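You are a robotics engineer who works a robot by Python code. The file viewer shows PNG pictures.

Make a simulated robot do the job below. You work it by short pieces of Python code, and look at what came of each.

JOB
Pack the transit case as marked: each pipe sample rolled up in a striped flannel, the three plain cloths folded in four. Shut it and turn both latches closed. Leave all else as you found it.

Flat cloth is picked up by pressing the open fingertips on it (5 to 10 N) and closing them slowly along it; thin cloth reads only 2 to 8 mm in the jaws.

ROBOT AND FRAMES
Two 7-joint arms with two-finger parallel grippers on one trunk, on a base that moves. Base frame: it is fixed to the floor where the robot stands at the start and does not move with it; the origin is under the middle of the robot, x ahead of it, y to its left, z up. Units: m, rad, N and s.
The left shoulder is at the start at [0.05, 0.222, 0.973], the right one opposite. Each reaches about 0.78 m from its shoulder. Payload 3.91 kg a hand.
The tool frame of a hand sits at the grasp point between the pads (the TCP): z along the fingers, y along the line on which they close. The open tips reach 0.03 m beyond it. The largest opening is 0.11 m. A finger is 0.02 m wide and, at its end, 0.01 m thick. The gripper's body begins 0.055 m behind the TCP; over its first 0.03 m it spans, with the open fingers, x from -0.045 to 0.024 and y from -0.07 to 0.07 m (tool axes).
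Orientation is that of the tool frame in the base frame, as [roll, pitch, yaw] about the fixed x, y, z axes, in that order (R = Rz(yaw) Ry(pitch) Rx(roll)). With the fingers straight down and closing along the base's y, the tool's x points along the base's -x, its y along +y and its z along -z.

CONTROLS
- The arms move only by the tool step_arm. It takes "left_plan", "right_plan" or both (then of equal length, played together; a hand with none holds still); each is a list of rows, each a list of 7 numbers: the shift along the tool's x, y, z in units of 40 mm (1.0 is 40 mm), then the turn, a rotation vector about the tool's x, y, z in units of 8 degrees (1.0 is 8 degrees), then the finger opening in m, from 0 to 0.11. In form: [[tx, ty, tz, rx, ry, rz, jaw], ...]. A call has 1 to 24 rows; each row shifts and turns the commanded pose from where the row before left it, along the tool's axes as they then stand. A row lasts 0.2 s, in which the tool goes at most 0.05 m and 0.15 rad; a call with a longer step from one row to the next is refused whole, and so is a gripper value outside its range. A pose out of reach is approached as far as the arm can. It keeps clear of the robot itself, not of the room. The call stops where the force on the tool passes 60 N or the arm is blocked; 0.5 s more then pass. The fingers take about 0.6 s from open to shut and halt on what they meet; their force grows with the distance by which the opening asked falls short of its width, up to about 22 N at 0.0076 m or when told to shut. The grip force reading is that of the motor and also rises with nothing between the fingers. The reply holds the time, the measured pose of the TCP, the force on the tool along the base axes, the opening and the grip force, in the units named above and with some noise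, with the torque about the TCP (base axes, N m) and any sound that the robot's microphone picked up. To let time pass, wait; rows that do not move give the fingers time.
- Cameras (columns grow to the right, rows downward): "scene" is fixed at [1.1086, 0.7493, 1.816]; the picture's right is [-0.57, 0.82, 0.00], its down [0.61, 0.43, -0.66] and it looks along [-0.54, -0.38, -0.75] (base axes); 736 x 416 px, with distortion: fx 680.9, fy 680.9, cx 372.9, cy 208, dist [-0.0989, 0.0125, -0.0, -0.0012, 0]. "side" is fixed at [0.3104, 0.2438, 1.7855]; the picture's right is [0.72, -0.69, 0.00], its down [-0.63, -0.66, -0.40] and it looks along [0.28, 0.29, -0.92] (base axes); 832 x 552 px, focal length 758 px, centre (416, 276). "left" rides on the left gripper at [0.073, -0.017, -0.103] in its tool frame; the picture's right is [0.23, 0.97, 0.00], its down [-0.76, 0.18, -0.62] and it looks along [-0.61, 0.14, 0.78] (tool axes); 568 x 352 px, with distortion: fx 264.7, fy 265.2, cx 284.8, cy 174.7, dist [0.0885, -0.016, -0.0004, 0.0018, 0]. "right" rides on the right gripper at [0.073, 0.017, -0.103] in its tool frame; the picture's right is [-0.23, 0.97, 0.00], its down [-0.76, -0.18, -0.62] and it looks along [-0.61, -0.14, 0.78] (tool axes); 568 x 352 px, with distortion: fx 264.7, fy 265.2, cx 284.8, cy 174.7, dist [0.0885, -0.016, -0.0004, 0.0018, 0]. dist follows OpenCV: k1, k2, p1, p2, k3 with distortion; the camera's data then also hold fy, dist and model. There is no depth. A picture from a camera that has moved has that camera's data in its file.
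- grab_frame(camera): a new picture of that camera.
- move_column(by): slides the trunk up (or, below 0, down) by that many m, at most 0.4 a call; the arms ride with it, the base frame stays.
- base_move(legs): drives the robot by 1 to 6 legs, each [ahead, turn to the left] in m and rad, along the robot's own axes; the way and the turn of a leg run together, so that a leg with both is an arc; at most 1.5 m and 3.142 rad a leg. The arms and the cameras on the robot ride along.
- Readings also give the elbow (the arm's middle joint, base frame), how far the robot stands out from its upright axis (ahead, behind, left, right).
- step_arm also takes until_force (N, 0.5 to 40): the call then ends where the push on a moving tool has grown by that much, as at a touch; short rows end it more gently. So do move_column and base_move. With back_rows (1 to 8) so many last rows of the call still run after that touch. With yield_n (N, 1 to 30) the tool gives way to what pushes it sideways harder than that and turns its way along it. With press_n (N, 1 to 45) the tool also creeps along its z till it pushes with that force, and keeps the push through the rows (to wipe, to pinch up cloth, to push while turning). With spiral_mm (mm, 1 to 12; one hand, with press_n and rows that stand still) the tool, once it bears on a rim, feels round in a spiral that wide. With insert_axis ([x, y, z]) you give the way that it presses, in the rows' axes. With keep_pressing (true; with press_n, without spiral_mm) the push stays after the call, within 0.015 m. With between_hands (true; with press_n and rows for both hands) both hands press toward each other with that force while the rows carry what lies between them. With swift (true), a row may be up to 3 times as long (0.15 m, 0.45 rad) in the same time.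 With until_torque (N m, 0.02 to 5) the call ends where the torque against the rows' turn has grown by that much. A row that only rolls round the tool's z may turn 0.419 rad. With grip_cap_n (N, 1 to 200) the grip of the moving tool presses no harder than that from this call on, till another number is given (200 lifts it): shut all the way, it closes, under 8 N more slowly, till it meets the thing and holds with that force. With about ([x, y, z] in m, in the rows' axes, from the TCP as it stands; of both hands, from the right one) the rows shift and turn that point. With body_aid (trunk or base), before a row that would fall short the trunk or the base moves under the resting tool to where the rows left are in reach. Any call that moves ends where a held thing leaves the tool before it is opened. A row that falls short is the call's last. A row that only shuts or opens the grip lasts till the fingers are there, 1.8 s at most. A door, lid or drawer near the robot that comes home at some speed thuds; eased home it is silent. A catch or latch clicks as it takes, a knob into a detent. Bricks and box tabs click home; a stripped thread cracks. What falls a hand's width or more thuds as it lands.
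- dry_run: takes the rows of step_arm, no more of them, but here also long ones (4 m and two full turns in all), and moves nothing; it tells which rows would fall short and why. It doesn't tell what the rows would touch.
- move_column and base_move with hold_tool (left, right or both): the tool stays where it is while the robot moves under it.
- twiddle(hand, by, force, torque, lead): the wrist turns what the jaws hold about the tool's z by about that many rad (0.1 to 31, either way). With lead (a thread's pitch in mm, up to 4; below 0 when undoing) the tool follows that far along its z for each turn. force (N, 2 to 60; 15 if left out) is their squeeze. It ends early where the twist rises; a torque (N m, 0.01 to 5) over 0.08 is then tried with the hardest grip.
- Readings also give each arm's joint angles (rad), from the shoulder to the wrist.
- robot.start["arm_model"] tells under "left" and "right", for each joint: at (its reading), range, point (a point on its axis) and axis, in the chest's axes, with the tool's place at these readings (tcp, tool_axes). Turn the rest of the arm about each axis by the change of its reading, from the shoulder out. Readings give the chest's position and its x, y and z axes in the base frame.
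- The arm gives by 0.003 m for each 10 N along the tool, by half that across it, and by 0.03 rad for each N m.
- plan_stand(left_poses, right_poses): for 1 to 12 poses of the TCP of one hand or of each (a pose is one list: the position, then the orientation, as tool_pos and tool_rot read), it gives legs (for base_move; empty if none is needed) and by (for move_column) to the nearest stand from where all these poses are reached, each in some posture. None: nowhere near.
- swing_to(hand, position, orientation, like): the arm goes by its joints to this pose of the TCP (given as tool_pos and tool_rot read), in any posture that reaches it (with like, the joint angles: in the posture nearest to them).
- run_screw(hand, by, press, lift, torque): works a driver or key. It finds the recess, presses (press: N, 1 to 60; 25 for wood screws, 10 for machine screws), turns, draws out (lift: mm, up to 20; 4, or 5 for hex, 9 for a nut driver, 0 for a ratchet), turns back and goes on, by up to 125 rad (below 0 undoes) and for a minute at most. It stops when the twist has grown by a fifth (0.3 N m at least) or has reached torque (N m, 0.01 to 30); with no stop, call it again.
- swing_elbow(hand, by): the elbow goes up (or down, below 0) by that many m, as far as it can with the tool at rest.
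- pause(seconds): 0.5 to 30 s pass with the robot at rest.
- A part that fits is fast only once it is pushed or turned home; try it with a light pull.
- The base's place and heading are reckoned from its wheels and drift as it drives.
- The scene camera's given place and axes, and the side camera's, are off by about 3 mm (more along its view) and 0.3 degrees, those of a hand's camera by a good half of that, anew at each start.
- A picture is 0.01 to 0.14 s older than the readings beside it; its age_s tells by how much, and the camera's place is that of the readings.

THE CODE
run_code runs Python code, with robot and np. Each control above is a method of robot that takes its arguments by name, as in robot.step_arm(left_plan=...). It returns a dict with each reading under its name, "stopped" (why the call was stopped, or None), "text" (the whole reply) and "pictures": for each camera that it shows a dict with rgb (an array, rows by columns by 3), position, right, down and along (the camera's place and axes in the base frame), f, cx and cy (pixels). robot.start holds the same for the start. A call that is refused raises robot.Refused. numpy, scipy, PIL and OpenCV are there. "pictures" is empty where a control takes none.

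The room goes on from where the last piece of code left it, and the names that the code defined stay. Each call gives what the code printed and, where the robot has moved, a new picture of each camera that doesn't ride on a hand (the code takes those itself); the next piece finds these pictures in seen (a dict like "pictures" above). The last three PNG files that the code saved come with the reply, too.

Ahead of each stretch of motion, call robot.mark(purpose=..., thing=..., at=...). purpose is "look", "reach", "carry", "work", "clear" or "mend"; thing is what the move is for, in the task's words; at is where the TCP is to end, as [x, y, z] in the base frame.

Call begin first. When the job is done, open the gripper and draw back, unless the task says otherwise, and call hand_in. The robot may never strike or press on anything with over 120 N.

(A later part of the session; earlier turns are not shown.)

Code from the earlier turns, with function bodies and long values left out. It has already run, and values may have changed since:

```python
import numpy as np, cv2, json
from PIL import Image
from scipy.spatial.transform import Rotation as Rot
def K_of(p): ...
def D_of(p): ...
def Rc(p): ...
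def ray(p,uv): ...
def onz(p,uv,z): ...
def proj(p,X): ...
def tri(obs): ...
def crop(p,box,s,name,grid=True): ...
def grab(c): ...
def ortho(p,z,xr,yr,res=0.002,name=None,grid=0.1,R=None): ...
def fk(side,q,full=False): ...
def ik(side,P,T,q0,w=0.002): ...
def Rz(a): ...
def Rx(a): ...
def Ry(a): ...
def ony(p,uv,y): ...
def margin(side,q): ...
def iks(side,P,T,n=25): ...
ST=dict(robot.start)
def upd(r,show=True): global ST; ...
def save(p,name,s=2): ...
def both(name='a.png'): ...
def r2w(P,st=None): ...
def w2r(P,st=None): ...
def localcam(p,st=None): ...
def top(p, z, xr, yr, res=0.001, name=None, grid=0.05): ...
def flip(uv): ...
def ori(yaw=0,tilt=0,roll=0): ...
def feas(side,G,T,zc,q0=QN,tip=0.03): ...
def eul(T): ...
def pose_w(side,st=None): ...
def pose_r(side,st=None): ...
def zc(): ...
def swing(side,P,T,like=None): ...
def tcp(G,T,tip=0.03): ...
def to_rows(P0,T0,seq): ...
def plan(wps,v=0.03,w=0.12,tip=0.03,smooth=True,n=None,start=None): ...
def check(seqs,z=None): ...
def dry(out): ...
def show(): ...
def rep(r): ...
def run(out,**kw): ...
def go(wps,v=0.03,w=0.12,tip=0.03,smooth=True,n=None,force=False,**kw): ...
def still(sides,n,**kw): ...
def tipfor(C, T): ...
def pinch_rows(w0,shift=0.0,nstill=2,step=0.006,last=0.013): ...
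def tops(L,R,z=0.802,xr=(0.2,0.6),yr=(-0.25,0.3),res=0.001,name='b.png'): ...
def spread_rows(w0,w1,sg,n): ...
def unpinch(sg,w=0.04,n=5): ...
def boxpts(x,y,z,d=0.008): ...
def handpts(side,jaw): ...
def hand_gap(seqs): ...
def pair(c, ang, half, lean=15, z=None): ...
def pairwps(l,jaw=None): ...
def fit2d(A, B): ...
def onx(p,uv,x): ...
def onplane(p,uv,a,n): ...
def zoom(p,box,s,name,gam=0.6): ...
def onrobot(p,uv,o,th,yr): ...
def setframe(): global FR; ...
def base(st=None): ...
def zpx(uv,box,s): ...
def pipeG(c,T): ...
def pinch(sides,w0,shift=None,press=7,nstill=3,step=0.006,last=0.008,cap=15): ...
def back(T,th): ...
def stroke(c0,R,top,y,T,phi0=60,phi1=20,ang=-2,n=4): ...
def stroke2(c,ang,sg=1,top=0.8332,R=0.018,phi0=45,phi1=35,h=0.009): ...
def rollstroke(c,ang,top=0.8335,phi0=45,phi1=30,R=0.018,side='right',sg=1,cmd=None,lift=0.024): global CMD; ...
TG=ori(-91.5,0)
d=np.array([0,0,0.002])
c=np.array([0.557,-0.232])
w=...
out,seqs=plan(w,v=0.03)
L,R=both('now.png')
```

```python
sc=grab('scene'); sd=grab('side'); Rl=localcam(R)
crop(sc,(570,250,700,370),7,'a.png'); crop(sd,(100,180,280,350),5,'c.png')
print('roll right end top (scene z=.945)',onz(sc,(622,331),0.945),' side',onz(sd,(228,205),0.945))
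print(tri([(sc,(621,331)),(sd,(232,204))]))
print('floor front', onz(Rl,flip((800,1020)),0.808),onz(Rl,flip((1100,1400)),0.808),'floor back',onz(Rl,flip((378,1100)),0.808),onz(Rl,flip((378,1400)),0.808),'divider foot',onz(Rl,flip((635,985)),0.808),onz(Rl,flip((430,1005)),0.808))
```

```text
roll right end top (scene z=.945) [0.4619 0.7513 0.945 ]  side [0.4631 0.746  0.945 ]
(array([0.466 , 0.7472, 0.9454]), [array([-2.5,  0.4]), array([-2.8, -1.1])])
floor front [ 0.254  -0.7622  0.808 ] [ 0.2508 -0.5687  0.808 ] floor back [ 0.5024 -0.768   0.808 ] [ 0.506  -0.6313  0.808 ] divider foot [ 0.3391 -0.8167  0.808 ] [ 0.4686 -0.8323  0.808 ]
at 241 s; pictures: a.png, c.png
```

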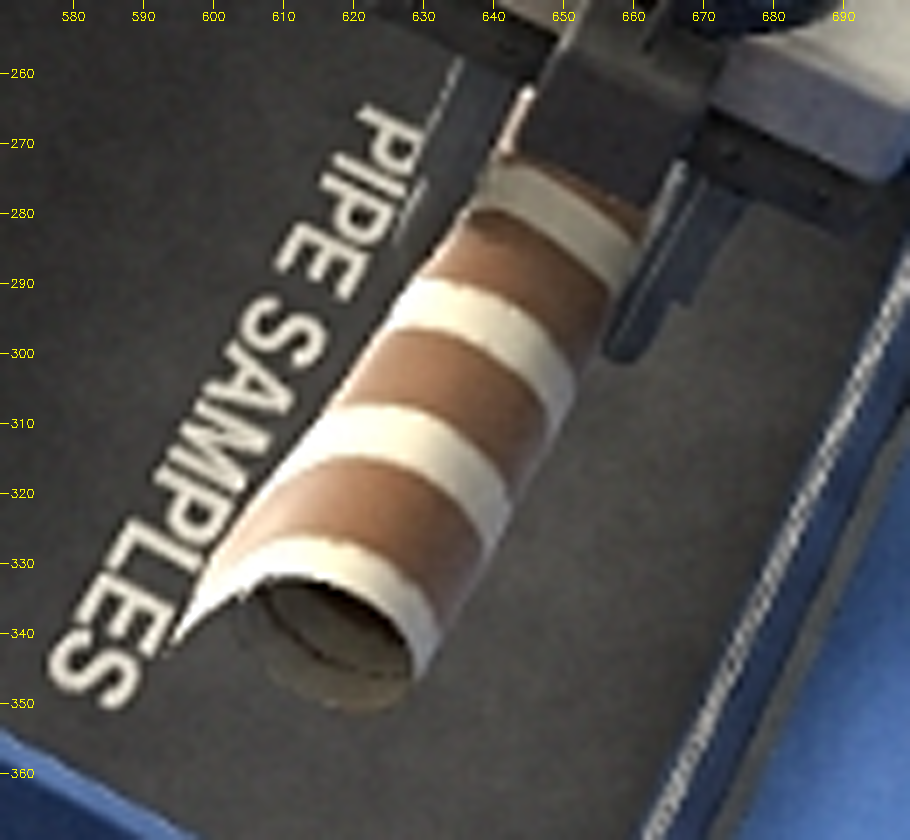

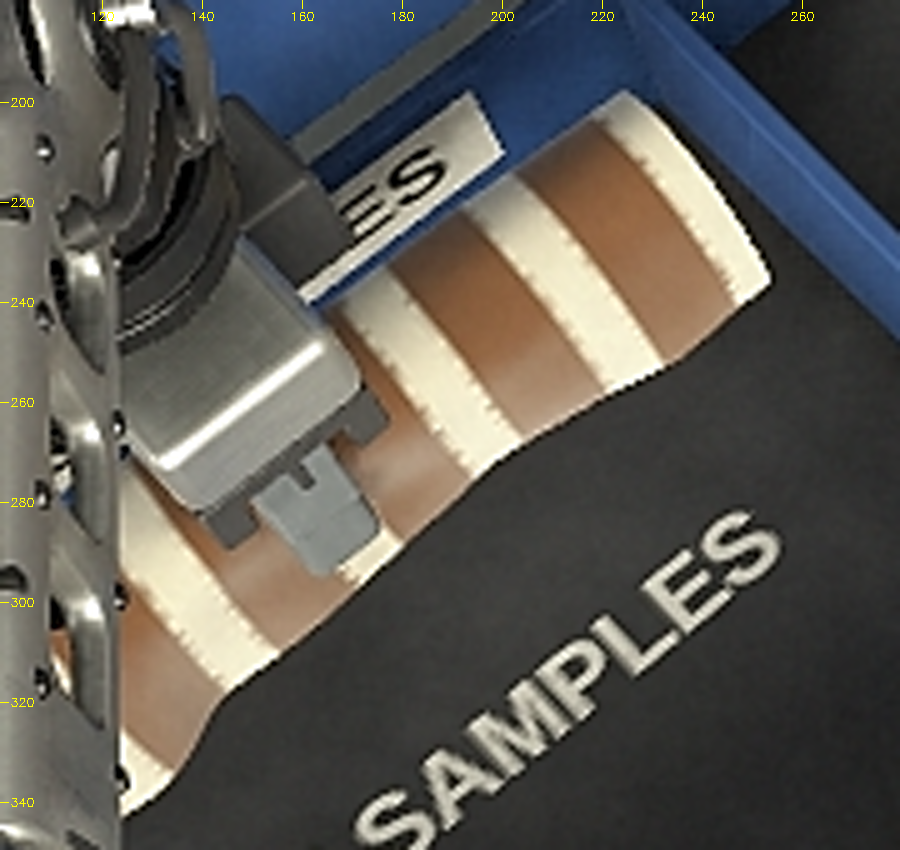

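```python
robot.mark(purpose='carry',thing='pipe sample rolled in the brown flannel',at=r2w([0.322,-0.657,0.844]).tolist())
go({'right':[([0.39,-0.658,0.872],TG),([0.374,-0.658,0.836],TG),([0.348,-0.657,0.8225],TG),([0.322,-0.657,0.8145],TG)]},v=0.016)
L,R=both('now.png')
```

```text
t 243.3 stopped None zc 1.164 ["right joints allow a turn about the tool's z of: [1.745, -4.014]"]
   left tip [ 0.4451 -0.0094  0.8699] z-axis [-0.01 -0.31 -0.95] y-axis [ 1.   -0.04  0.  ] F [ 1.1 -1.  -1.3] jaw 0.0997 0.0 q [ 1.37  0.4  -1.58  1.59  1.51 -1.2  -0.44]
   right tip [ 0.3218 -0.6565  0.8169] z-axis [ 0.  0. -1.] y-axis [ 1.   -0.03  0.  ] F [ 4.  -2.8  3.3] jaw 0.0381 22.2 q [ 1.34  1.48 -1.82  1.04  1.81 -1.16  1.11]
at 243 s; pictures: scene, side, now.png
```

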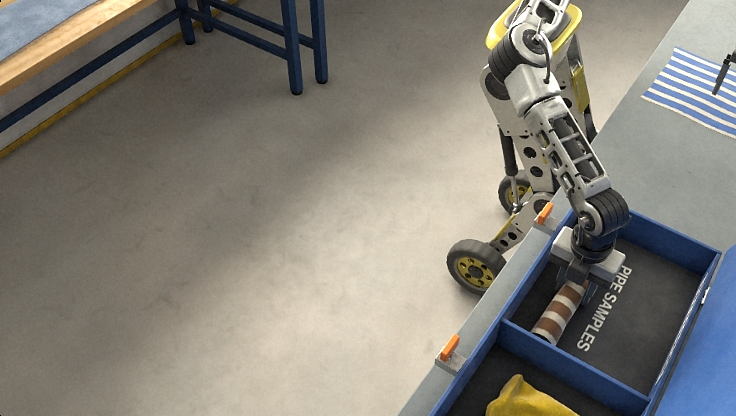

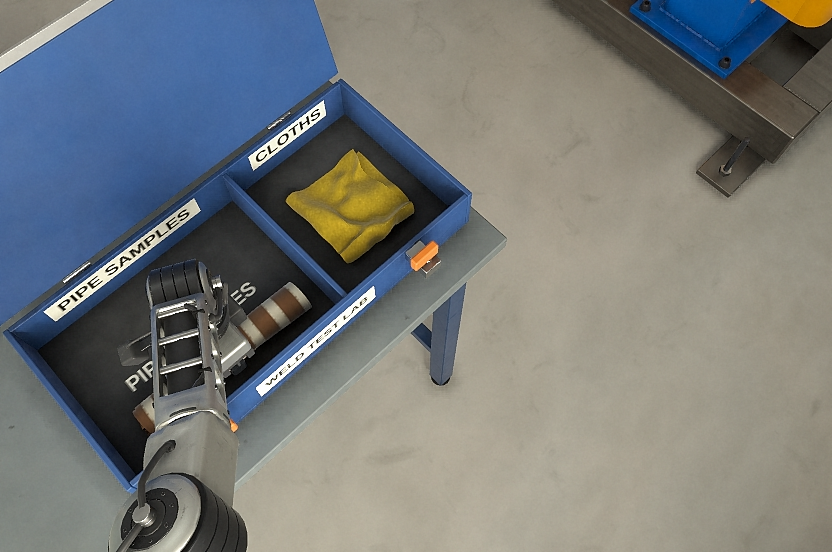

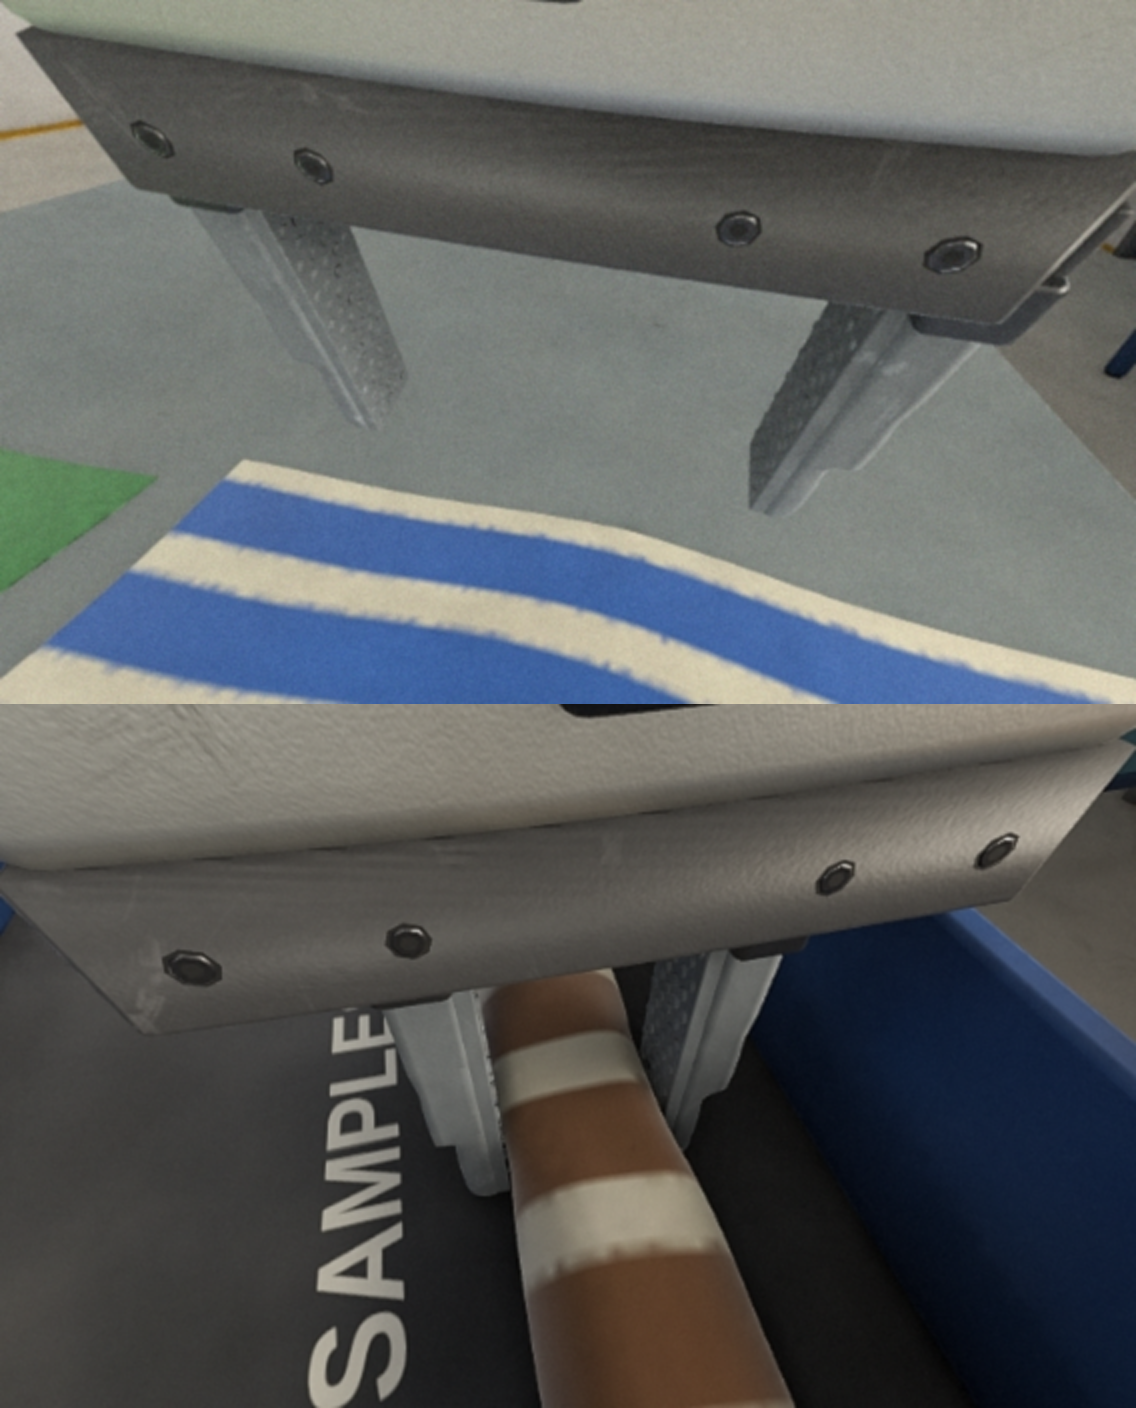

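```python
def boxdist(X,c,Rm,h):
    q=np.abs((X-c)@Rm)-h
    return np.linalg.norm(np.maximum(q,0),axis=1)+np.minimum(q.max(1),0)
a0=np.array([0.526,0,0.878]);a1=np.array([0.591,0,1.17]);ul=(a1-a0)/np.linalg.norm(a1-a0)
LID=((a0+a1)/2+[0,-0.486-0.29,0],np.c_[ul,[0,1,0],np.cross(ul,[0,1,0])],np.array([0.15,0.29,0.007]))
CASE=(np.array([0.383,-0.775,0.8375]),np.eye(3),np.array([0.138,0.29,0.0375]))
def clear(side,G,T,jaw,q0=None,obs=None):
    obs=obs or [LID,CASE]
    P=G-0.03*T[:,2]; X=P+handpts(side,jaw)@T.T
    q,e=ik(side,P-[0,0,zc()],T,np.array(ST[side+'_joint angles']) if q0 is None else q0,w=0.001)
    _,_,pts=fk(side,q,True); pts=np.array(pts)+[0,0,zc()]
    fa=np.linspace(pts[3],pts[5],12)
    dh=min(boxdist(X,*o).min() for o in obs); df=min(boxdist(fa,*o).min() for o in obs)-0.05
    return round(dh,3),round(df,3),round(e,4),q
pc=np.array([0.663,-0.476,0.825]); u=np.array([np.cos(np.radians(-26)),np.sin(np.radians(-26)),0])
q0=np.array([1.45,0.6,-1.75,0.9,1.6,-1.0,0.6])
for tilt in (20,28,35,42):
    for lean in (0,10,18):
        T=Rot.from_rotvec(-np.radians(lean)*u).as_matrix()@ori(-26,tilt)
        up=Rot.from_rotvec(-np.radians(lean)*u).apply([0,0,1.])
        C=pc-0.012*u-0.007*up
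        G=C+0.01*T[:,0]*np.sign((T[:,0]@up))
        r=clear('right',G,T,0.05,q0)
        print(tilt,lean,T[:,2].round(2),r[:3],r[3].round(2),'lowest',(G-0.03*T[:,2]+handpts('right',0.05)@T.T)[:,2].min().round(4))
```

```text
20 0 [ 0.31 -0.15 -0.94] (np.float64(0.002), np.float64(0.001), np.float64(0.0112)) [ 1.33  0.44 -1.66  0.14  1.67 -0.95  0.17] lowest 0.818
20 10 [ 0.24 -0.3  -0.93] (np.float64(0.017), np.float64(0.034), np.float64(0.0143)) [ 1.33  0.38 -1.75  0.14  1.53 -0.97  0.28] lowest 0.8113
20 18 [ 0.18 -0.41 -0.89] (np.float64(0.035), np.float64(0.06), np.float64(0.0186)) [ 1.33  0.34 -1.78  0.14  1.4  -1.    0.35] lowest 0.8063
28 0 [ 0.42 -0.21 -0.88] (np.float64(-0.003), np.float64(0.007), np.float64(0.0)) [ 1.35  0.62 -1.77  0.52  1.55 -0.8   0.46] lowest 0.818
28 10 [ 0.35 -0.34 -0.87] (np.float64(0.014), np.float64(0.038), np.float64(0.0)) [ 1.36  0.52 -1.87  0.44  1.45 -0.86  0.52] lowest 0.8113
28 18 [ 0.3  -0.45 -0.84] (np.float64(0.028), np.float64(0.064), np.float64(0.0)) [ 1.34  0.39 -1.92  0.27  1.41 -0.91  0.49] lowest 0.8063
35 0 [ 0.52 -0.25 -0.82] (np.float64(-0.003), np.float64(0.017), np.float64(0.0)) [ 1.37  0.73 -1.85  0.78  1.32 -0.67  0.76] lowest 0.818
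35 10 [ 0.45 -0.38 -0.81] (np.float64(0.012), np.float64(0.045), np.float64(0.0)) [ 1.39  0.65 -1.93  0.73  1.21 -0.77  0.83] lowest 0.8113
35 18 [ 0.4  -0.48 -0.78] (np.float64(0.024), np.float64(0.067), np.float64(0.0)) [ 1.4   0.57 -2.    0.67  1.16 -0.84  0.84] lowest 0.8063
42 0 [ 0.6  -0.29 -0.74] (np.float64(-0.004), np.float64(0.028), np.float64(0.0)) [ 1.33  0.8  -1.81  0.93  0.99 -0.61  1.05] lowest 0.818
42 10 [ 0.54 -0.41 -0.73] (np.float64(0.01), np.float64(0.052), np.float64(0.0)) [ 1.36  0.73 -1.9   0.9   0.91 -0.73  1.07] lowest 0.8113
42 18 [ 0.5  -0.5  -0.71] (np.float64(0.018), np.float64(0.071), np.float64(0.0)) [ 1.38  0.65 -1.97  0.85  0.89 -0.81  1.07] lowest 0.8063
at 243 s; pictures: none, as the robot has not moved
```

```python
robot.mark(purpose='clear',thing='pipe sample rolled in the brown flannel',at=r2w([0.325,-0.655,0.93]).tolist())
run({'right':[[0,0,0,0,0,0,0.046],[0,0,0,0,0,0,0.054],[0,0,-0.02,0,0,0,0.06]]})
go({'right':[([0.322,-0.6565,0.85],TG,0.06),([0.325,-0.652,0.895],TG,0.056)]},v=0.03)
lean=12;Rl_=Rot.from_rotvec(-np.radians(lean)*u)
TP2=Rl_.as_matrix()@ori(-26,32); up2=Rl_.apply([0,0,1.])
def grasp2(pc): 
    C=pc-0.012*u-0.007*up2
    return C+0.01*TP2[:,0]*np.sign(TP2[:,0]@up2)
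G2=grasp2(pc); pre=G2-0.055*TP2[:,2]+np.array([-0.005,0.012,0])
TLf=ori(-92,0);TRf=ori(88,0)
w={'right':[([0.36,-0.56,0.925],ori(-75,4),0.055),([0.44,-0.40,0.925],ori(-45,18),0.052),([0.56,-0.385,0.895],TP2,0.052),(pre,TP2,0.052)],
   'left':[([0.41,0.05,0.885],ori(-92,14),0.09),([0.345,0.15,0.895],ori(-92,7),0.06),([0.29,0.21,0.885],TLf,0.04),([0.275,0.22,0.875],TLf,0.034)]}
out,seqs=plan(w,v=0.033,w=0.13)
print(check(seqs),pre)
q=None
for P,T,j in seqs['right']:
    r=clear('right',P+0.03*T[:,2],T,j,q); q=r[3]; print((P+0.03*T[:,2]).round(3),r[:3])
```

```text
t 245.5 stopped None zc 1.163 ["right joints allow a turn about the tool's z of: [1.745, -4.014]"]
   left tip [ 0.4451 -0.0096  0.8697] z-axis [-0.01 -0.31 -0.95] y-axis [ 1.   -0.04  0.  ] F [ 1.2 -0.9 -1.4] jaw 0.0997 0.0 q [ 1.37  0.4  -1.58  1.59  1.51 -1.2  -0.44]
   right tip [ 0.3215 -0.6568  0.816 ] z-axis [ 0.  0. -1.] y-axis [ 1.   -0.03  0.  ] F [ 1.8 -3.1 -0.8] jaw 0.06 0.1 q [ 1.34  1.48 -1.81  1.03  1.81 -1.16  1.11]
t 246.7 stopped None zc 1.163 ["right joints allow a turn about the tool's z of: [1.745, -4.189]"]
   left tip [ 0.4451 -0.0097  0.8697] z-axis [-0.01 -0.31 -0.95] y-axis [ 1.   -0.04  0.  ] F [ 1.1 -0.8 -1.5] jaw 0.0997 0.1 q [ 1.37  0.4  -1.58  1.59  1.51 -1.2  -0.44]
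   right tip [ 0.3247 -0.652   0.8952] z-axis [-0.01 -0.   -1.  ] y-axis [ 1.   -0.03 -0.01] F [ 1.7 -2.2 -3.5] jaw 0.056 0.2 q [ 1.48  1.56 -1.66  1.15  1.64 -1.42  1.19]
{'right': (np.float64(0.0), np.float64(0.52), array([ 1.42,  0.78, -1.71,  1.07,  1.  , -1.07,  0.91])), 'left': (np.float64(0.0), np.float64(0.06), array([ 1.43,  1.17, -1.74,  2.45,  1.3 , -1.43, -0.3 ]))} [ 0.6327 -0.4413  0.869 ]
[ 0.335 -0.624  0.908] (np.float64(0.033), np.float64(0.184), np.float64(0.0))
[ 0.345 -0.596  0.919] (np.float64(0.043), np.float64(0.177), np.float64(0.0))
[ 0.357 -0.568  0.925] (np.float64(0.049), np.float64(0.169), np.float64(0.0))
[ 0.369 -0.538  0.925] (np.float64(0.049), np.float64(0.163), np.float64(0.0))
[ 0.38  -0.504  0.925] (np.float64(0.048), np.float64(0.158), np.float64(0.0))
[ 0.393 -0.469  0.925] (np.float64(0.048), np.float64(0.159), np.float64(0.0))
[ 0.407 -0.437  0.925] (np.float64(0.054), np.float64(0.165), np.float64(0.0))
[ 0.422 -0.413  0.925] (np.float64(0.065), np.float64(0.173), np.float64(0.0))
[ 0.44  -0.4    0.925] (np.float64(0.073), np.float64(0.174), np.float64(0.0))
[ 0.465 -0.394  0.922] (np.float64(0.076), np.float64(0.172), np.float64(0.0))
[ 0.498 -0.389  0.914] (np.float64(0.075), np.float64(0.166), np.float64(0.0))
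[ 0.531 -0.386  0.904] (np.float64(0.062), np.float64(0.16), np.float64(0.0))
[ 0.561 -0.385  0.895] (np.float64(0.062), np.float64(0.155), np.float64(0.0))
[ 0.587 -0.394  0.886] (np.float64(0.052), np.float64(0.136), np.float64(0.0))
[ 0.611 -0.414  0.878] (np.float64(0.038), np.float64(0.11), np.float64(0.0))
[ 0.633 -0.441  0.869] (np.float64(0.022), np.float64(0.081), np.float64(0.0))
at 247 s; pictures: scene, side
```

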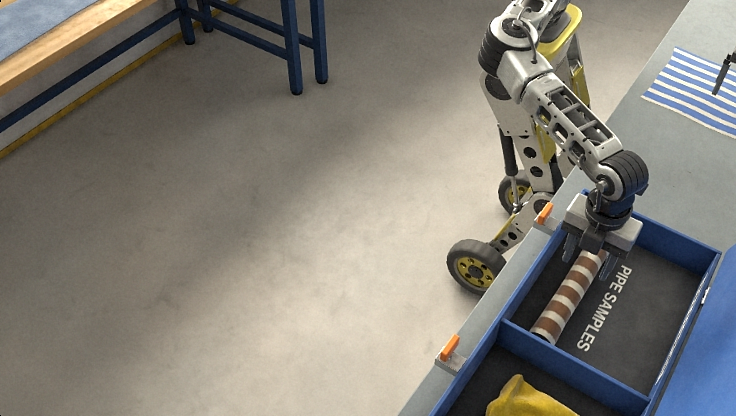

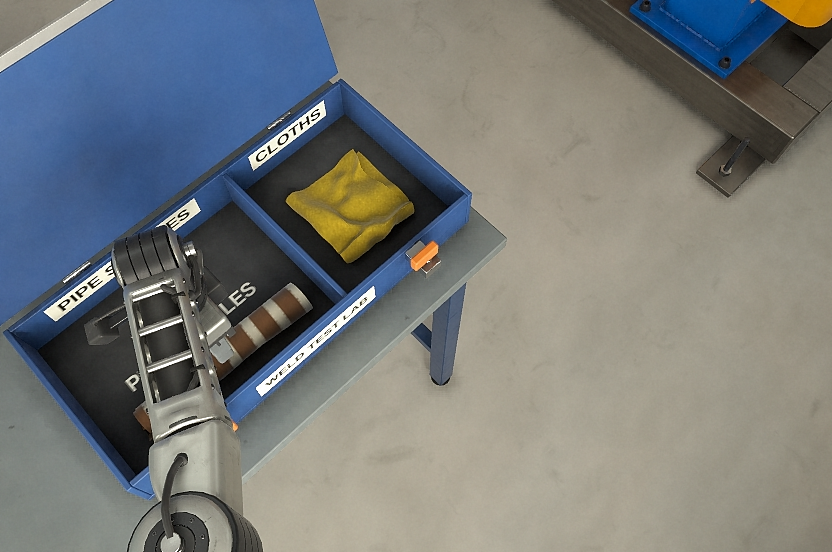

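```python
robot.mark(purpose='reach',thing='second pipe sample',at=r2w(G2-0.03*TP2[:,2]).tolist())
w['left']=[([0.42,0.04,0.88],ori(-92,14),0.09),([0.365,0.14,0.885],ori(-92,7),0.06),([0.31,0.21,0.878],TLf,0.04),([0.295,0.222,0.868],TLf,0.034)]
go(w,v=0.03,w=0.13)
L,R=both('now.png')
Rl=localcam(R)
Image.fromarray(np.hstack([top(Rl,0.825,(0.52,0.80),(-0.60,-0.32),0.0005),top(localcam(L),0.801,(0.18,0.46),(-0.06,0.30),0.0005)])).save('b.png')
```

```text
t 250.6 stopped None zc 1.162 ["left joints allow a turn about the tool's z of: [2.618, -3.316]", "right joints allow a turn about the tool's z of: [2.269, -4.014]"]
   left tip [0.2942 0.222  0.8683] z-axis [-0.  0. -1.] y-axis [ 1.   -0.03 -0.  ] F [ 1.1 -1.1  2. ] jaw 0.0357 0.0 q [ 1.43  1.15 -1.74  2.38  1.32 -1.41 -0.35]
   right tip [ 0.6323 -0.4394  0.8691] z-axis [ 0.4  -0.39 -0.83] y-axis [ 0.43  0.88 -0.21] F [ 1.4 -1.2 -3.3] jaw 0.052 0.0 q [ 1.42  0.78 -1.7   1.08  1.   -1.08  0.92]
at 251 s; pictures: scene, side, now.png, b.png
```

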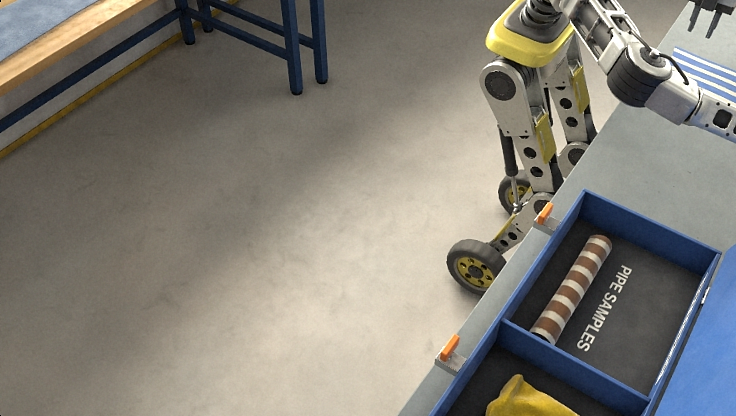

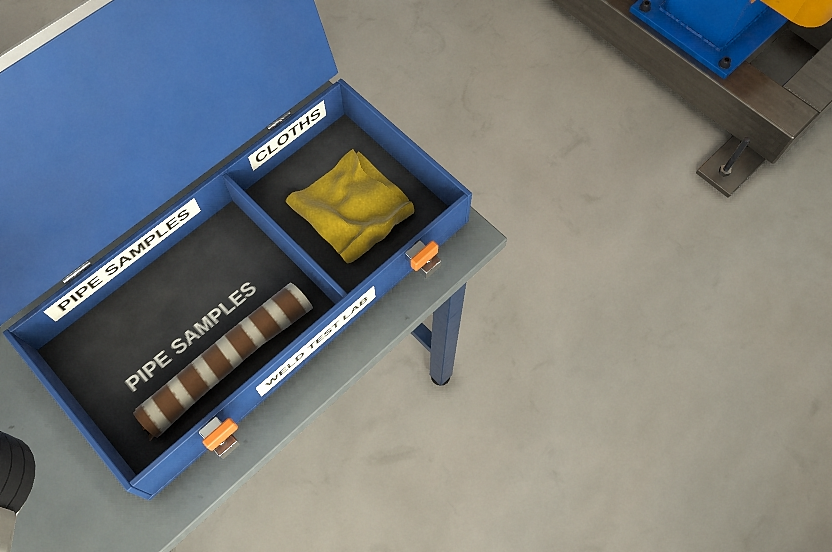

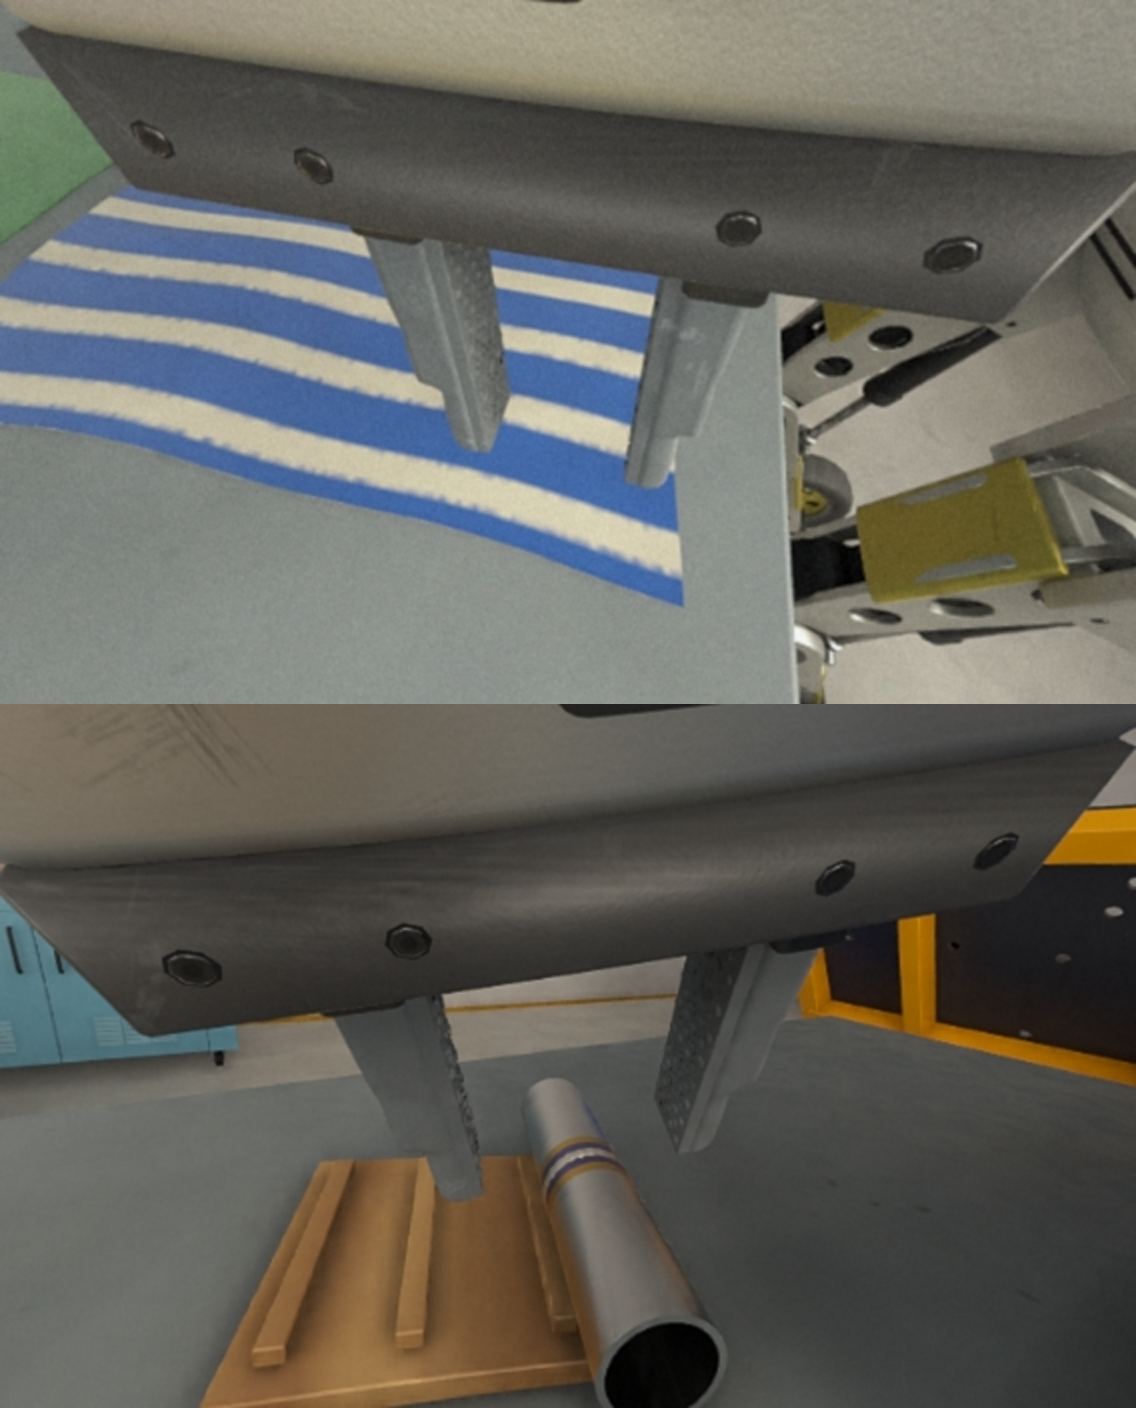

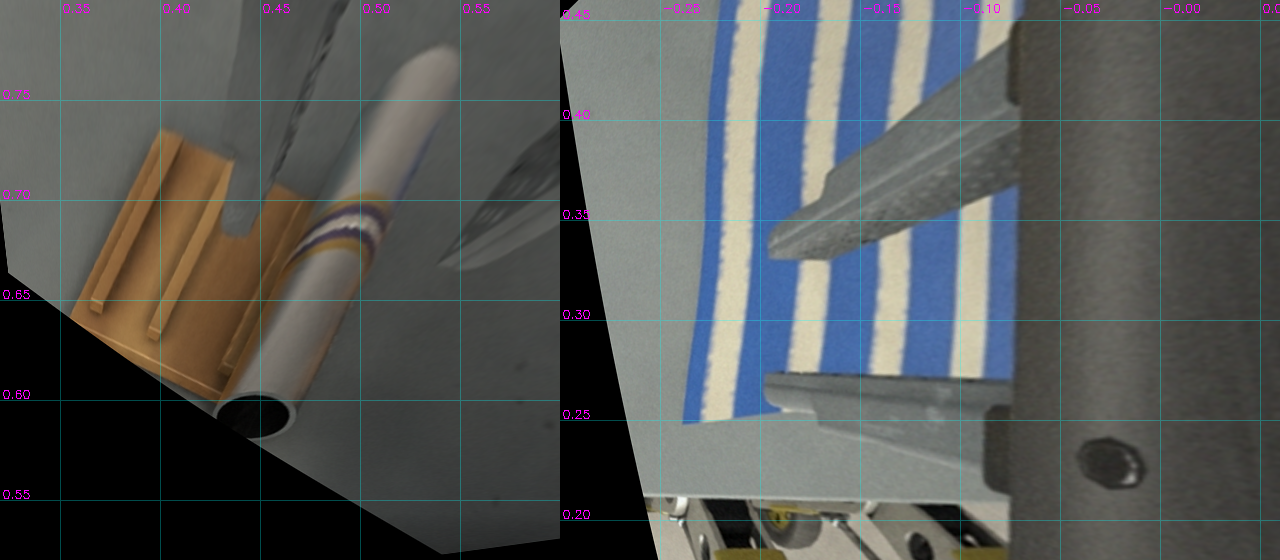

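```python
from scipy.optimize import least_squares
sil=[(527,1125),(548,1215),(575,1305),(596,1375),(583,1098),(628,1175),(670,1255),(715,1332)]
D=ray(Rl,[flip(s) for s in sil]); o=np.array(Rl['position'])
def f(p):
    a=np.array([0.663,p[0],p[2]]); d=np.array([np.cos(p[1]),np.sin(p[1]),0]); n=np.cross(D,d); n/=np.linalg.norm(n,axis=1,keepdims=True)
    return np.r_[np.abs(n@(a-o))-0.01685,0.1*(p[2]-0.825)]
s=least_squares(f,[-0.48,-0.45,0.825]); print(s.x[0],np.degrees(s.x[1]),s.x[2],s.fun.round(4))
print('bead top',onz(Rl,flip((588,1152)),s.x[2]+0.016),'near end',onz(Rl,flip((661,1368)),s.x[2]))
pc=np.array([0.6635,s.x[0],s.x[2]])
for lean,tl in ((12,32),(15,30),(17,30)):
    Rl_=Rot.from_rotvec(-np.radians(lean)*u); T=Rl_.as_matrix()@ori(-26,tl); up=Rl_.apply([0,0,1.])
    C=pc-0.012*u-0.006*up; G=C+0.01*T[:,0]*np.sign(T[:,0]@up)
    print(lean,clear('right',G,T,0.048),(G-0.03*T[:,2]+handpts('right',0.048)@T.T)[:,2].min().round(4))
```

```text
-0.48123347394117066 -26.262592911825337 0.8229557175783501 [-0.0003  0.001  -0.0001 -0.0007 -0.      0.0005 -0.0005 -0.0001 -0.0002]
bead top [ 0.6687 -0.4831  0.839 ] near end [ 0.5929 -0.4469  0.823 ]
12 (np.float64(0.013), np.float64(0.043), np.float64(0.0), array([ 1.3004,  0.5938, -1.646 ,  0.5892,  1.1071, -0.8807,  0.6503])) 0.8092
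15 (np.float64(0.019), np.float64(0.051), np.float64(0.0), array([ 1.3004,  0.5128, -1.6344,  0.4555,  1.1197, -0.9212,  0.5702])) 0.8073
17 (np.float64(0.022), np.float64(0.057), np.float64(0.0), array([ 1.3002,  0.4855, -1.6467,  0.4226,  1.1023, -0.9316,  0.5676])) 0.8061
at 251 s; pictures: none, as the robot has not moved
```

```python
pc=np.array([0.6645,-0.4818,0.8243])
Rl_=Rot.from_rotvec(-np.radians(13)*u); TP2=Rl_.as_matrix()@ori(-26.3,31); up2=Rl_.apply([0,0,1.])
C2=pc-0.010*u-0.0065*up2; G2=C2+0.01*TP2[:,0]*np.sign(TP2[:,0]@up2)
print(G2,clear('right',G2,TP2,0.048))
robot.mark(purpose='reach',thing='second pipe sample',at=r2w(G2-0.03*TP2[:,2]).tolist())
go({'right':[(G2-0.032*TP2[:,2],TP2,0.05),(G2,TP2,0.047)]},v=0.012)
L,R=both('now.png')
```

```text
[ 0.6631 -0.4815  0.823 ] (np.float64(0.015), np.float64(0.045), np.float64(0.0), array([ 1.2988,  0.5371, -1.6266,  0.4824,  1.1276, -0.8935,  0.5846]))
t 252.2 stopped None zc 1.162 ["right joints allow a turn about the tool's z of: [2.443, -3.491]"]
   left tip [0.2942 0.2219 0.8686] z-axis [-0.  0. -1.] y-axis [ 1.   -0.03 -0.  ] F [ 1.2 -1.8  2.6] jaw 0.0357 0.0 q [ 1.44  1.14 -1.74  2.38  1.32 -1.41 -0.35]
   right tip [ 0.6626 -0.4816  0.8248] z-axis [ 0.38 -0.4  -0.83] y-axis [ 0.43  0.87 -0.22] F [-0.3 -1.   3. ] jaw 0.0456 0.1 q [ 1.3   0.55 -1.63  0.5   1.12 -0.9   0.6 ]
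at 252 s; pictures: scene, side, now.png
```

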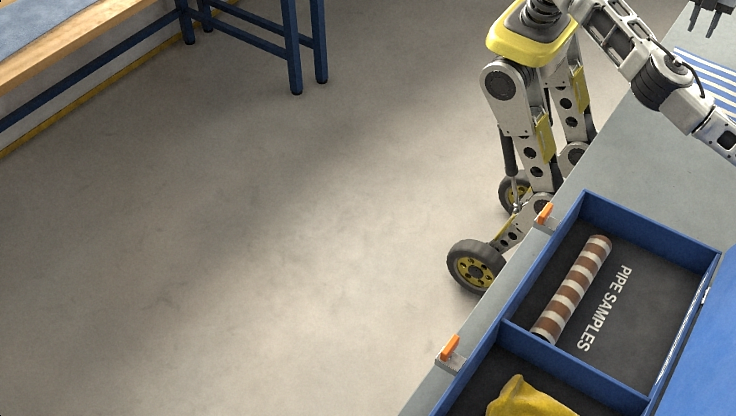

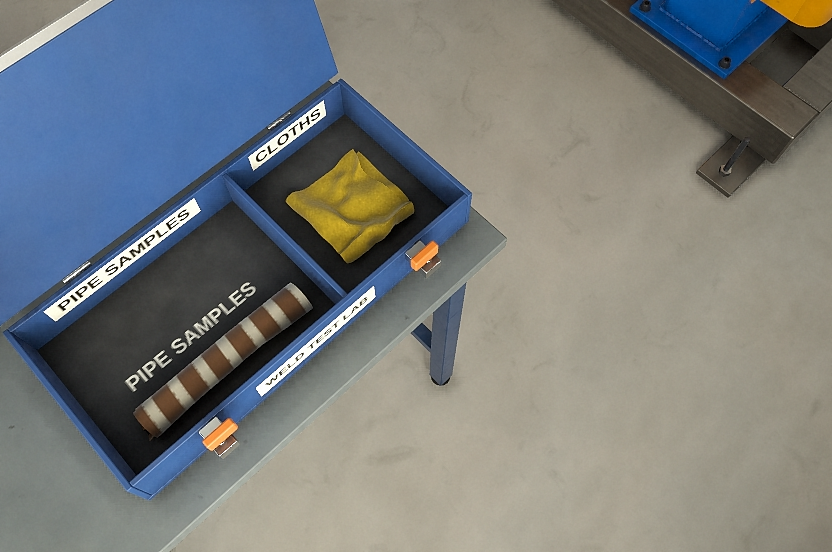

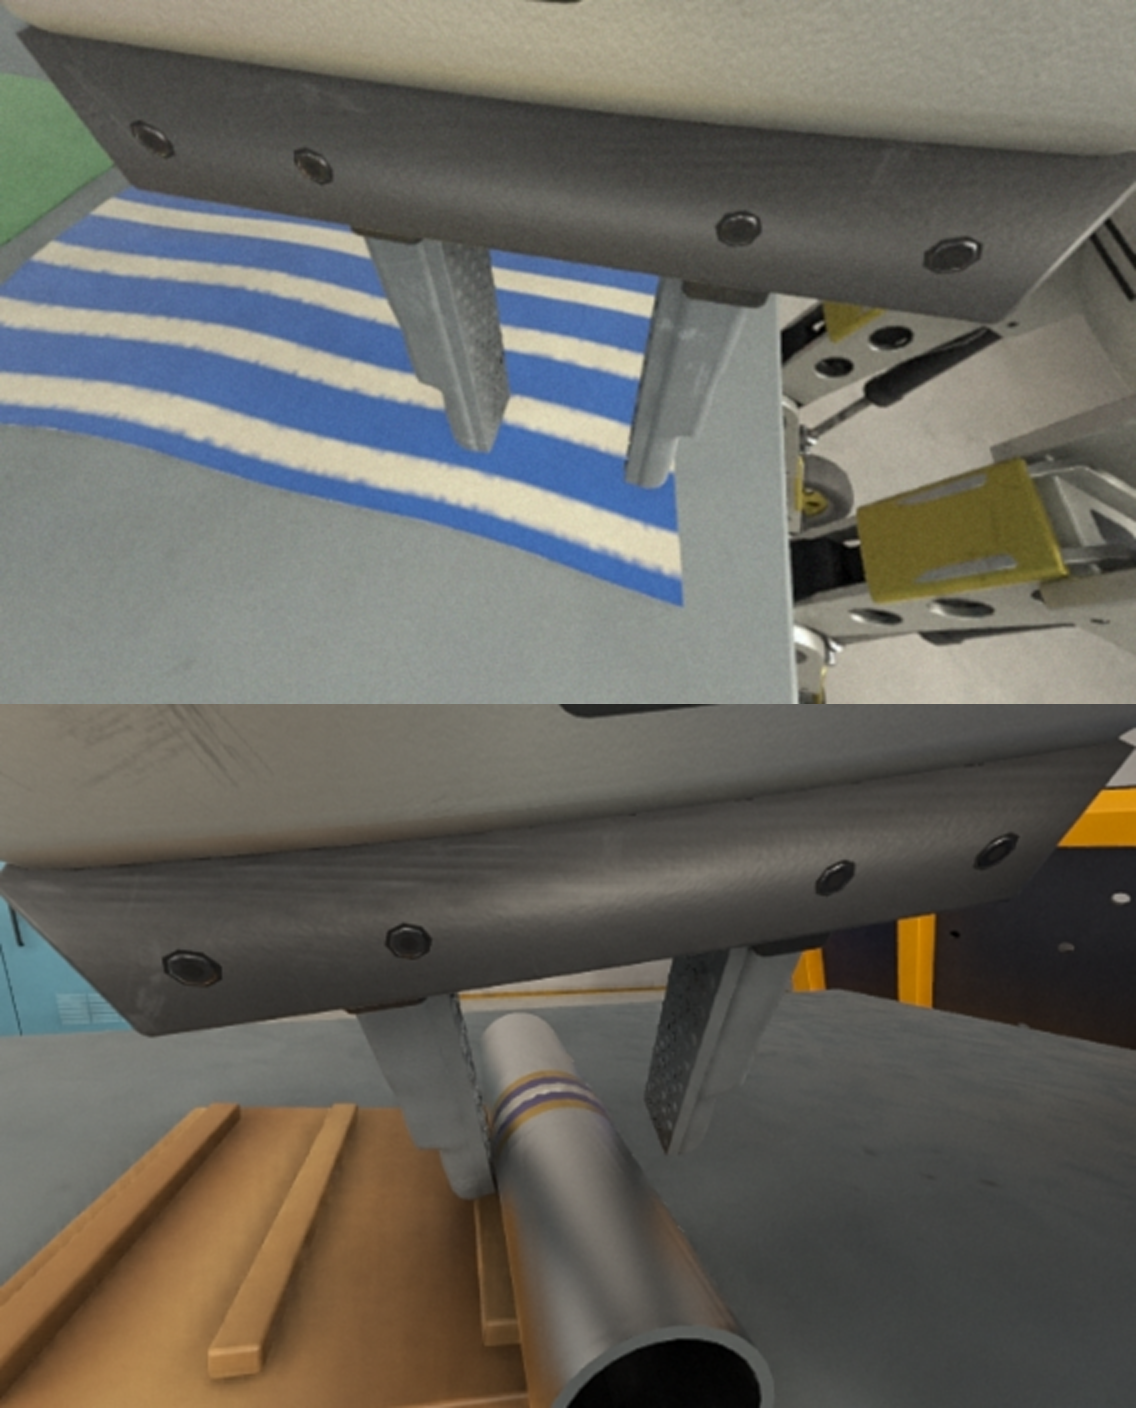

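```python
run({'right':[[0,0,0,0,0,0,0.040],[0,0,0,0,0,0,0.0]]})
P,Tm=pose_r('right'); Gm=P+0.03*Tm[:,2]
if 0.029<ST['right_opening']<0.037:
    off=Tm.T@(pc-Gm); axis_t=Tm.T@u; print('off',off,axis_t)
    robot.mark(purpose='carry',thing='second pipe sample',at=r2w([0.37,0.07,0.85]).tolist())
    go({'right':[(Gm+[0,0.003,0.018],TP2),(Gm+[-0.005,0.04,0.045],TP2)]},v=0.012)
L,R=both('now.png')
```

```text
t 253.2 stopped None zc 1.162 ["right joints allow a turn about the tool's z of: [2.443, -3.491]"]
   left tip [0.2945 0.2221 0.8685] z-axis [-0.  0. -1.] y-axis [ 1.   -0.03 -0.  ] F [ 1.3 -1.8  2.7] jaw 0.0357 0.2 q [ 1.44  1.14 -1.74  2.38  1.32 -1.41 -0.35]
   right tip [ 0.6627 -0.4812  0.8241] z-axis [ 0.38 -0.41 -0.83] y-axis [ 0.43  0.87 -0.23] F [3.3 0.3 1.4] jaw 0.0338 21.7 q [ 1.3   0.55 -1.63  0.5   1.12 -0.9   0.6 ]
off [-0.0018  0.0003  0.0008] [-0.8557  0.0049  0.5175]
t 254.9 stopped None zc 1.163 ["right joints allow a turn about the tool's z of: [2.269, -3.84]"]
   left tip [0.2947 0.2218 0.8685] z-axis [-0.01  0.   -1.  ] y-axis [ 1.   -0.03 -0.01] F [ 0.5 -0.8  2.1] jaw 0.0357 0.1 q [ 1.43  1.14 -1.74  2.37  1.32 -1.41 -0.35]
   right tip [ 0.6582 -0.4418  0.8681] z-axis [ 0.38 -0.4  -0.83] y-axis [ 0.43  0.87 -0.22] F [ 1.9 -1.5 -5.8] jaw 0.0338 22.0 q [ 1.42  0.64 -1.71  0.83  1.08 -1.05  0.8 ]
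at 255 s; pictures: scene, side, now.png
```

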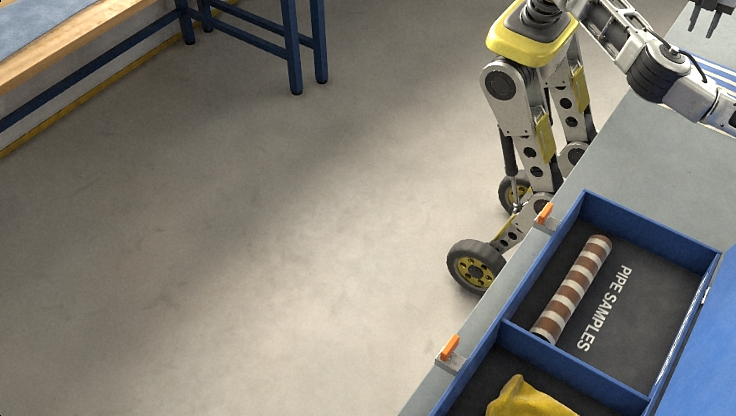

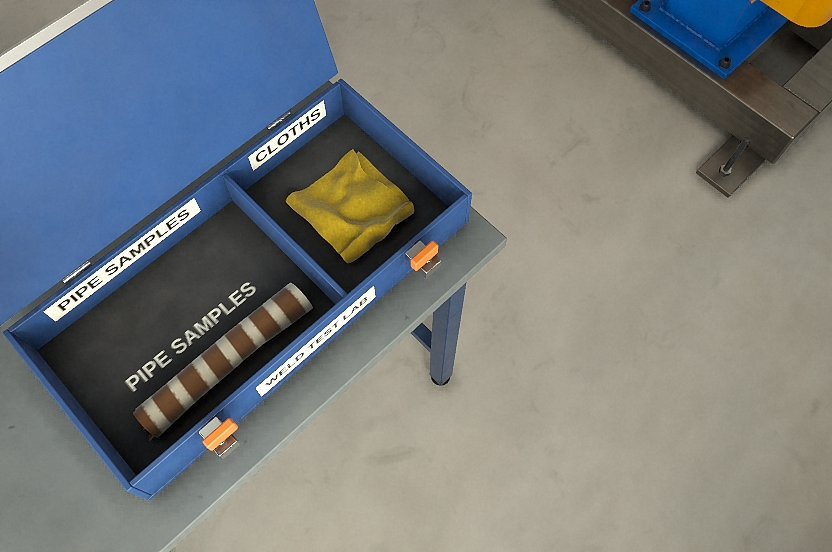

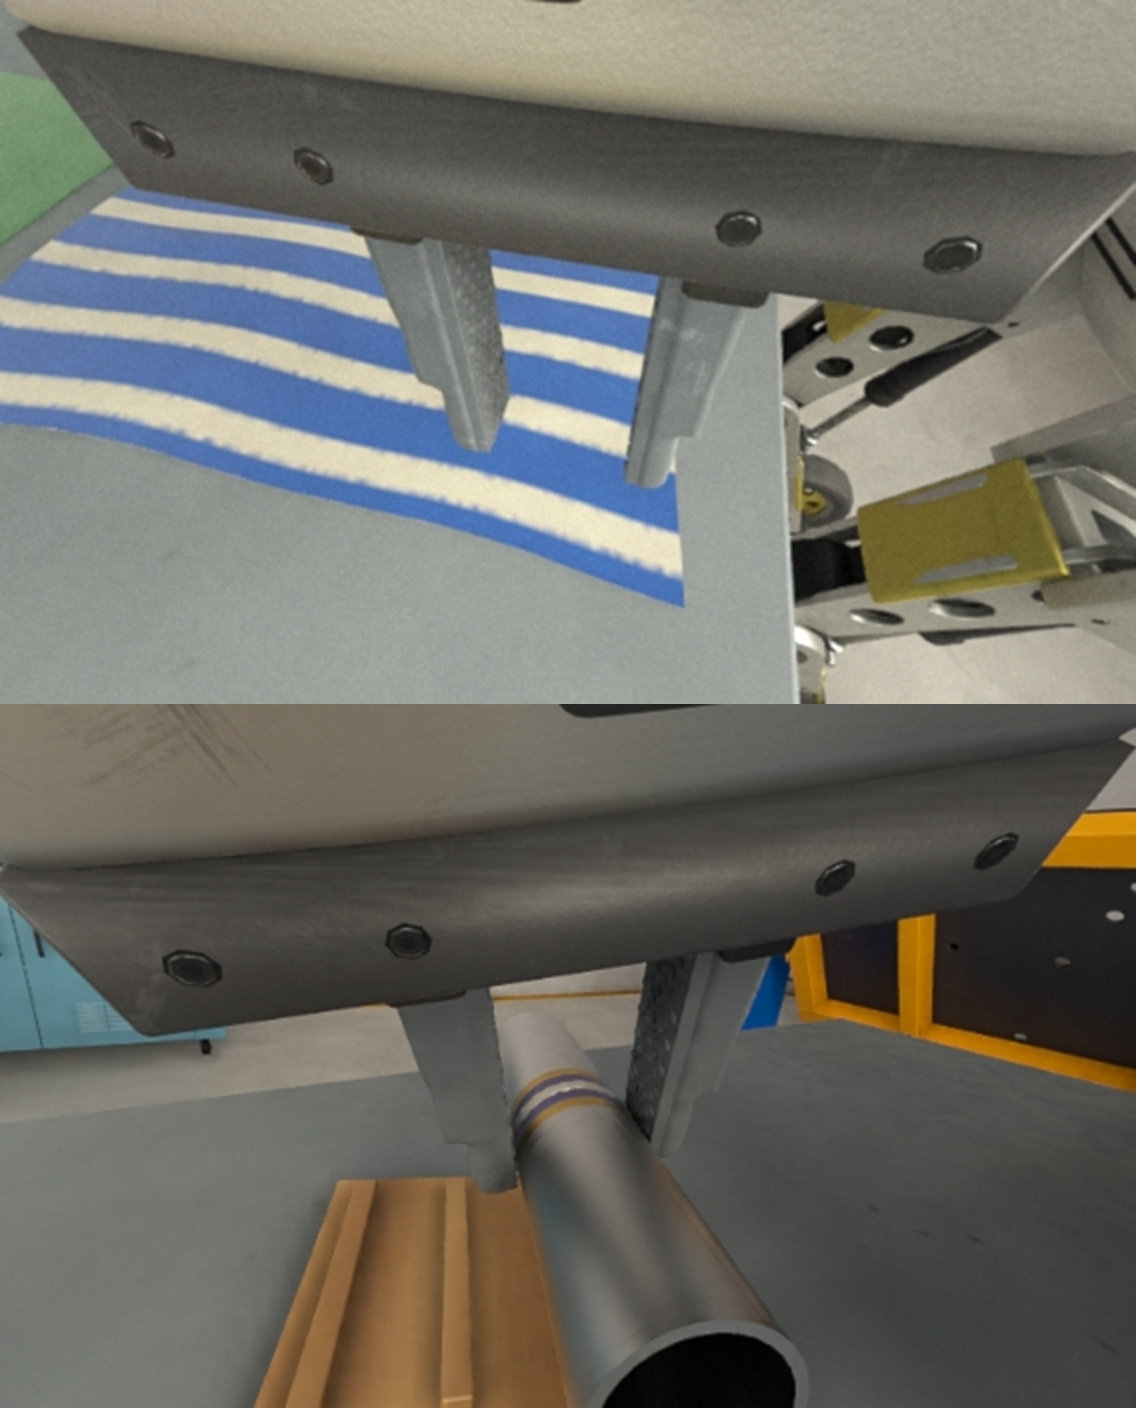

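```python
TPl=ori(86.5,31)
print(TPl@axis_t)
w={'right':[([0.60,-0.35,0.868],ori(-15,31,-5)),([0.50,-0.19,0.862],ori(25,31)),([0.41,-0.02,0.858],ori(68,31)),(pipeG([0.372,0.092,0.845],TPl),TPl)]}
out,seqs=plan(w,v=0.028,w=0.11)
print(check(seqs),len(out['right']))
PL,TLm=pose_r('left'); XL=PL+handpts('left',0.036)@TLm.T
from scipy.spatial import cKDTree
tr=cKDTree(XL)
for P,T,j in seqs['right'][::3]+seqs['right'][-1:]:
    G=P+0.03*T[:,2]; ax=T@axis_t; X=np.vstack([P+handpts('right',0.034)@T.T,G+np.outer(np.linspace(-.08,.08,9),ax)])
    print(G.round(3),ax.round(2),round(tr.query(X)[0].min(),3),clear('right',G,T,0.034)[:2],X[:,2].min().round(3))
```

```text
[ 0.0561  0.9984 -0.0028]
{'right': (np.float64(0.0), np.float64(0.49), array([ 1.39,  0.33, -1.81,  1.8 ,  1.32, -0.78,  0.02]))} 22
[ 0.643 -0.418  0.868] [ 0.91 -0.4  -0.  ] 0.472 (np.float64(0.044), np.float64(0.093)) 0.857
[ 0.599 -0.348  0.868] [ 0.96 -0.29 -0.  ] 0.419 (np.float64(0.082), np.float64(0.142)) 0.861
[ 0.555 -0.279  0.866] [ 1.    0.03 -0.01] 0.39 (np.float64(0.14), np.float64(0.186)) 0.86
[ 0.511 -0.209  0.863] [ 0.94  0.35 -0.01] 0.339 (np.float64(0.195), np.float64(0.196)) 0.857
[ 0.47  -0.137  0.861] [ 0.78  0.63 -0.  ] 0.265 (np.float64(0.249), np.float64(0.199)) 0.856
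[ 0.43  -0.064  0.859] [ 0.54  0.84 -0.  ] 0.197 (np.float64(0.287), np.float64(0.204)) 0.854
[0.398 0.012 0.856] [ 0.28  0.96 -0.  ] 0.136 (np.float64(0.343), np.float64(0.212)) 0.851
[0.372 0.09  0.845] [ 0.06  1.   -0.  ] 0.069 (np.float64(0.413), np.float64(0.233)) 0.84
[0.372 0.09  0.845] [ 0.06  1.   -0.  ] 0.069 (np.float64(0.413), np.float64(0.233)) 0.84
at 255 s; pictures: none, as the robot has not moved
```

```python
robot.mark(purpose='carry',thing='second pipe sample',at=r2w(pipeG([0.372,0.097,0.8183],TPl)-0.03*TPl[:,2]).tolist())
go(w,v=0.028,w=0.11)
L,R=both('now.png')
tops(L,R,z=0.801,xr=(0.20,0.64),yr=(-0.10,0.30),res=0.0007,name='b.png')
```

```text
t 259.8 stopped None zc 1.164 ["right joints allow a turn about the tool's z of: [3.665, -2.967]"]
   left tip [0.2947 0.2216 0.8683] z-axis [-0.  0. -1.] y-axis [ 1.   -0.03 -0.  ] F [-0.1 -0.2  1.8] jaw 0.0357 0.0 q [ 1.43  1.14 -1.74  2.37  1.31 -1.41 -0.35]
   right tip [0.3719 0.0898 0.8464] z-axis [ 0.03  0.51 -0.86] y-axis [-1.    0.06  0.  ] F [ 0.4 -3.8 -4.7] jaw 0.0338 21.7 q [ 1.39  0.33 -1.8   1.8   1.33 -0.79  0.01]
at 260 s; pictures: scene, side, now.png, b.png
```

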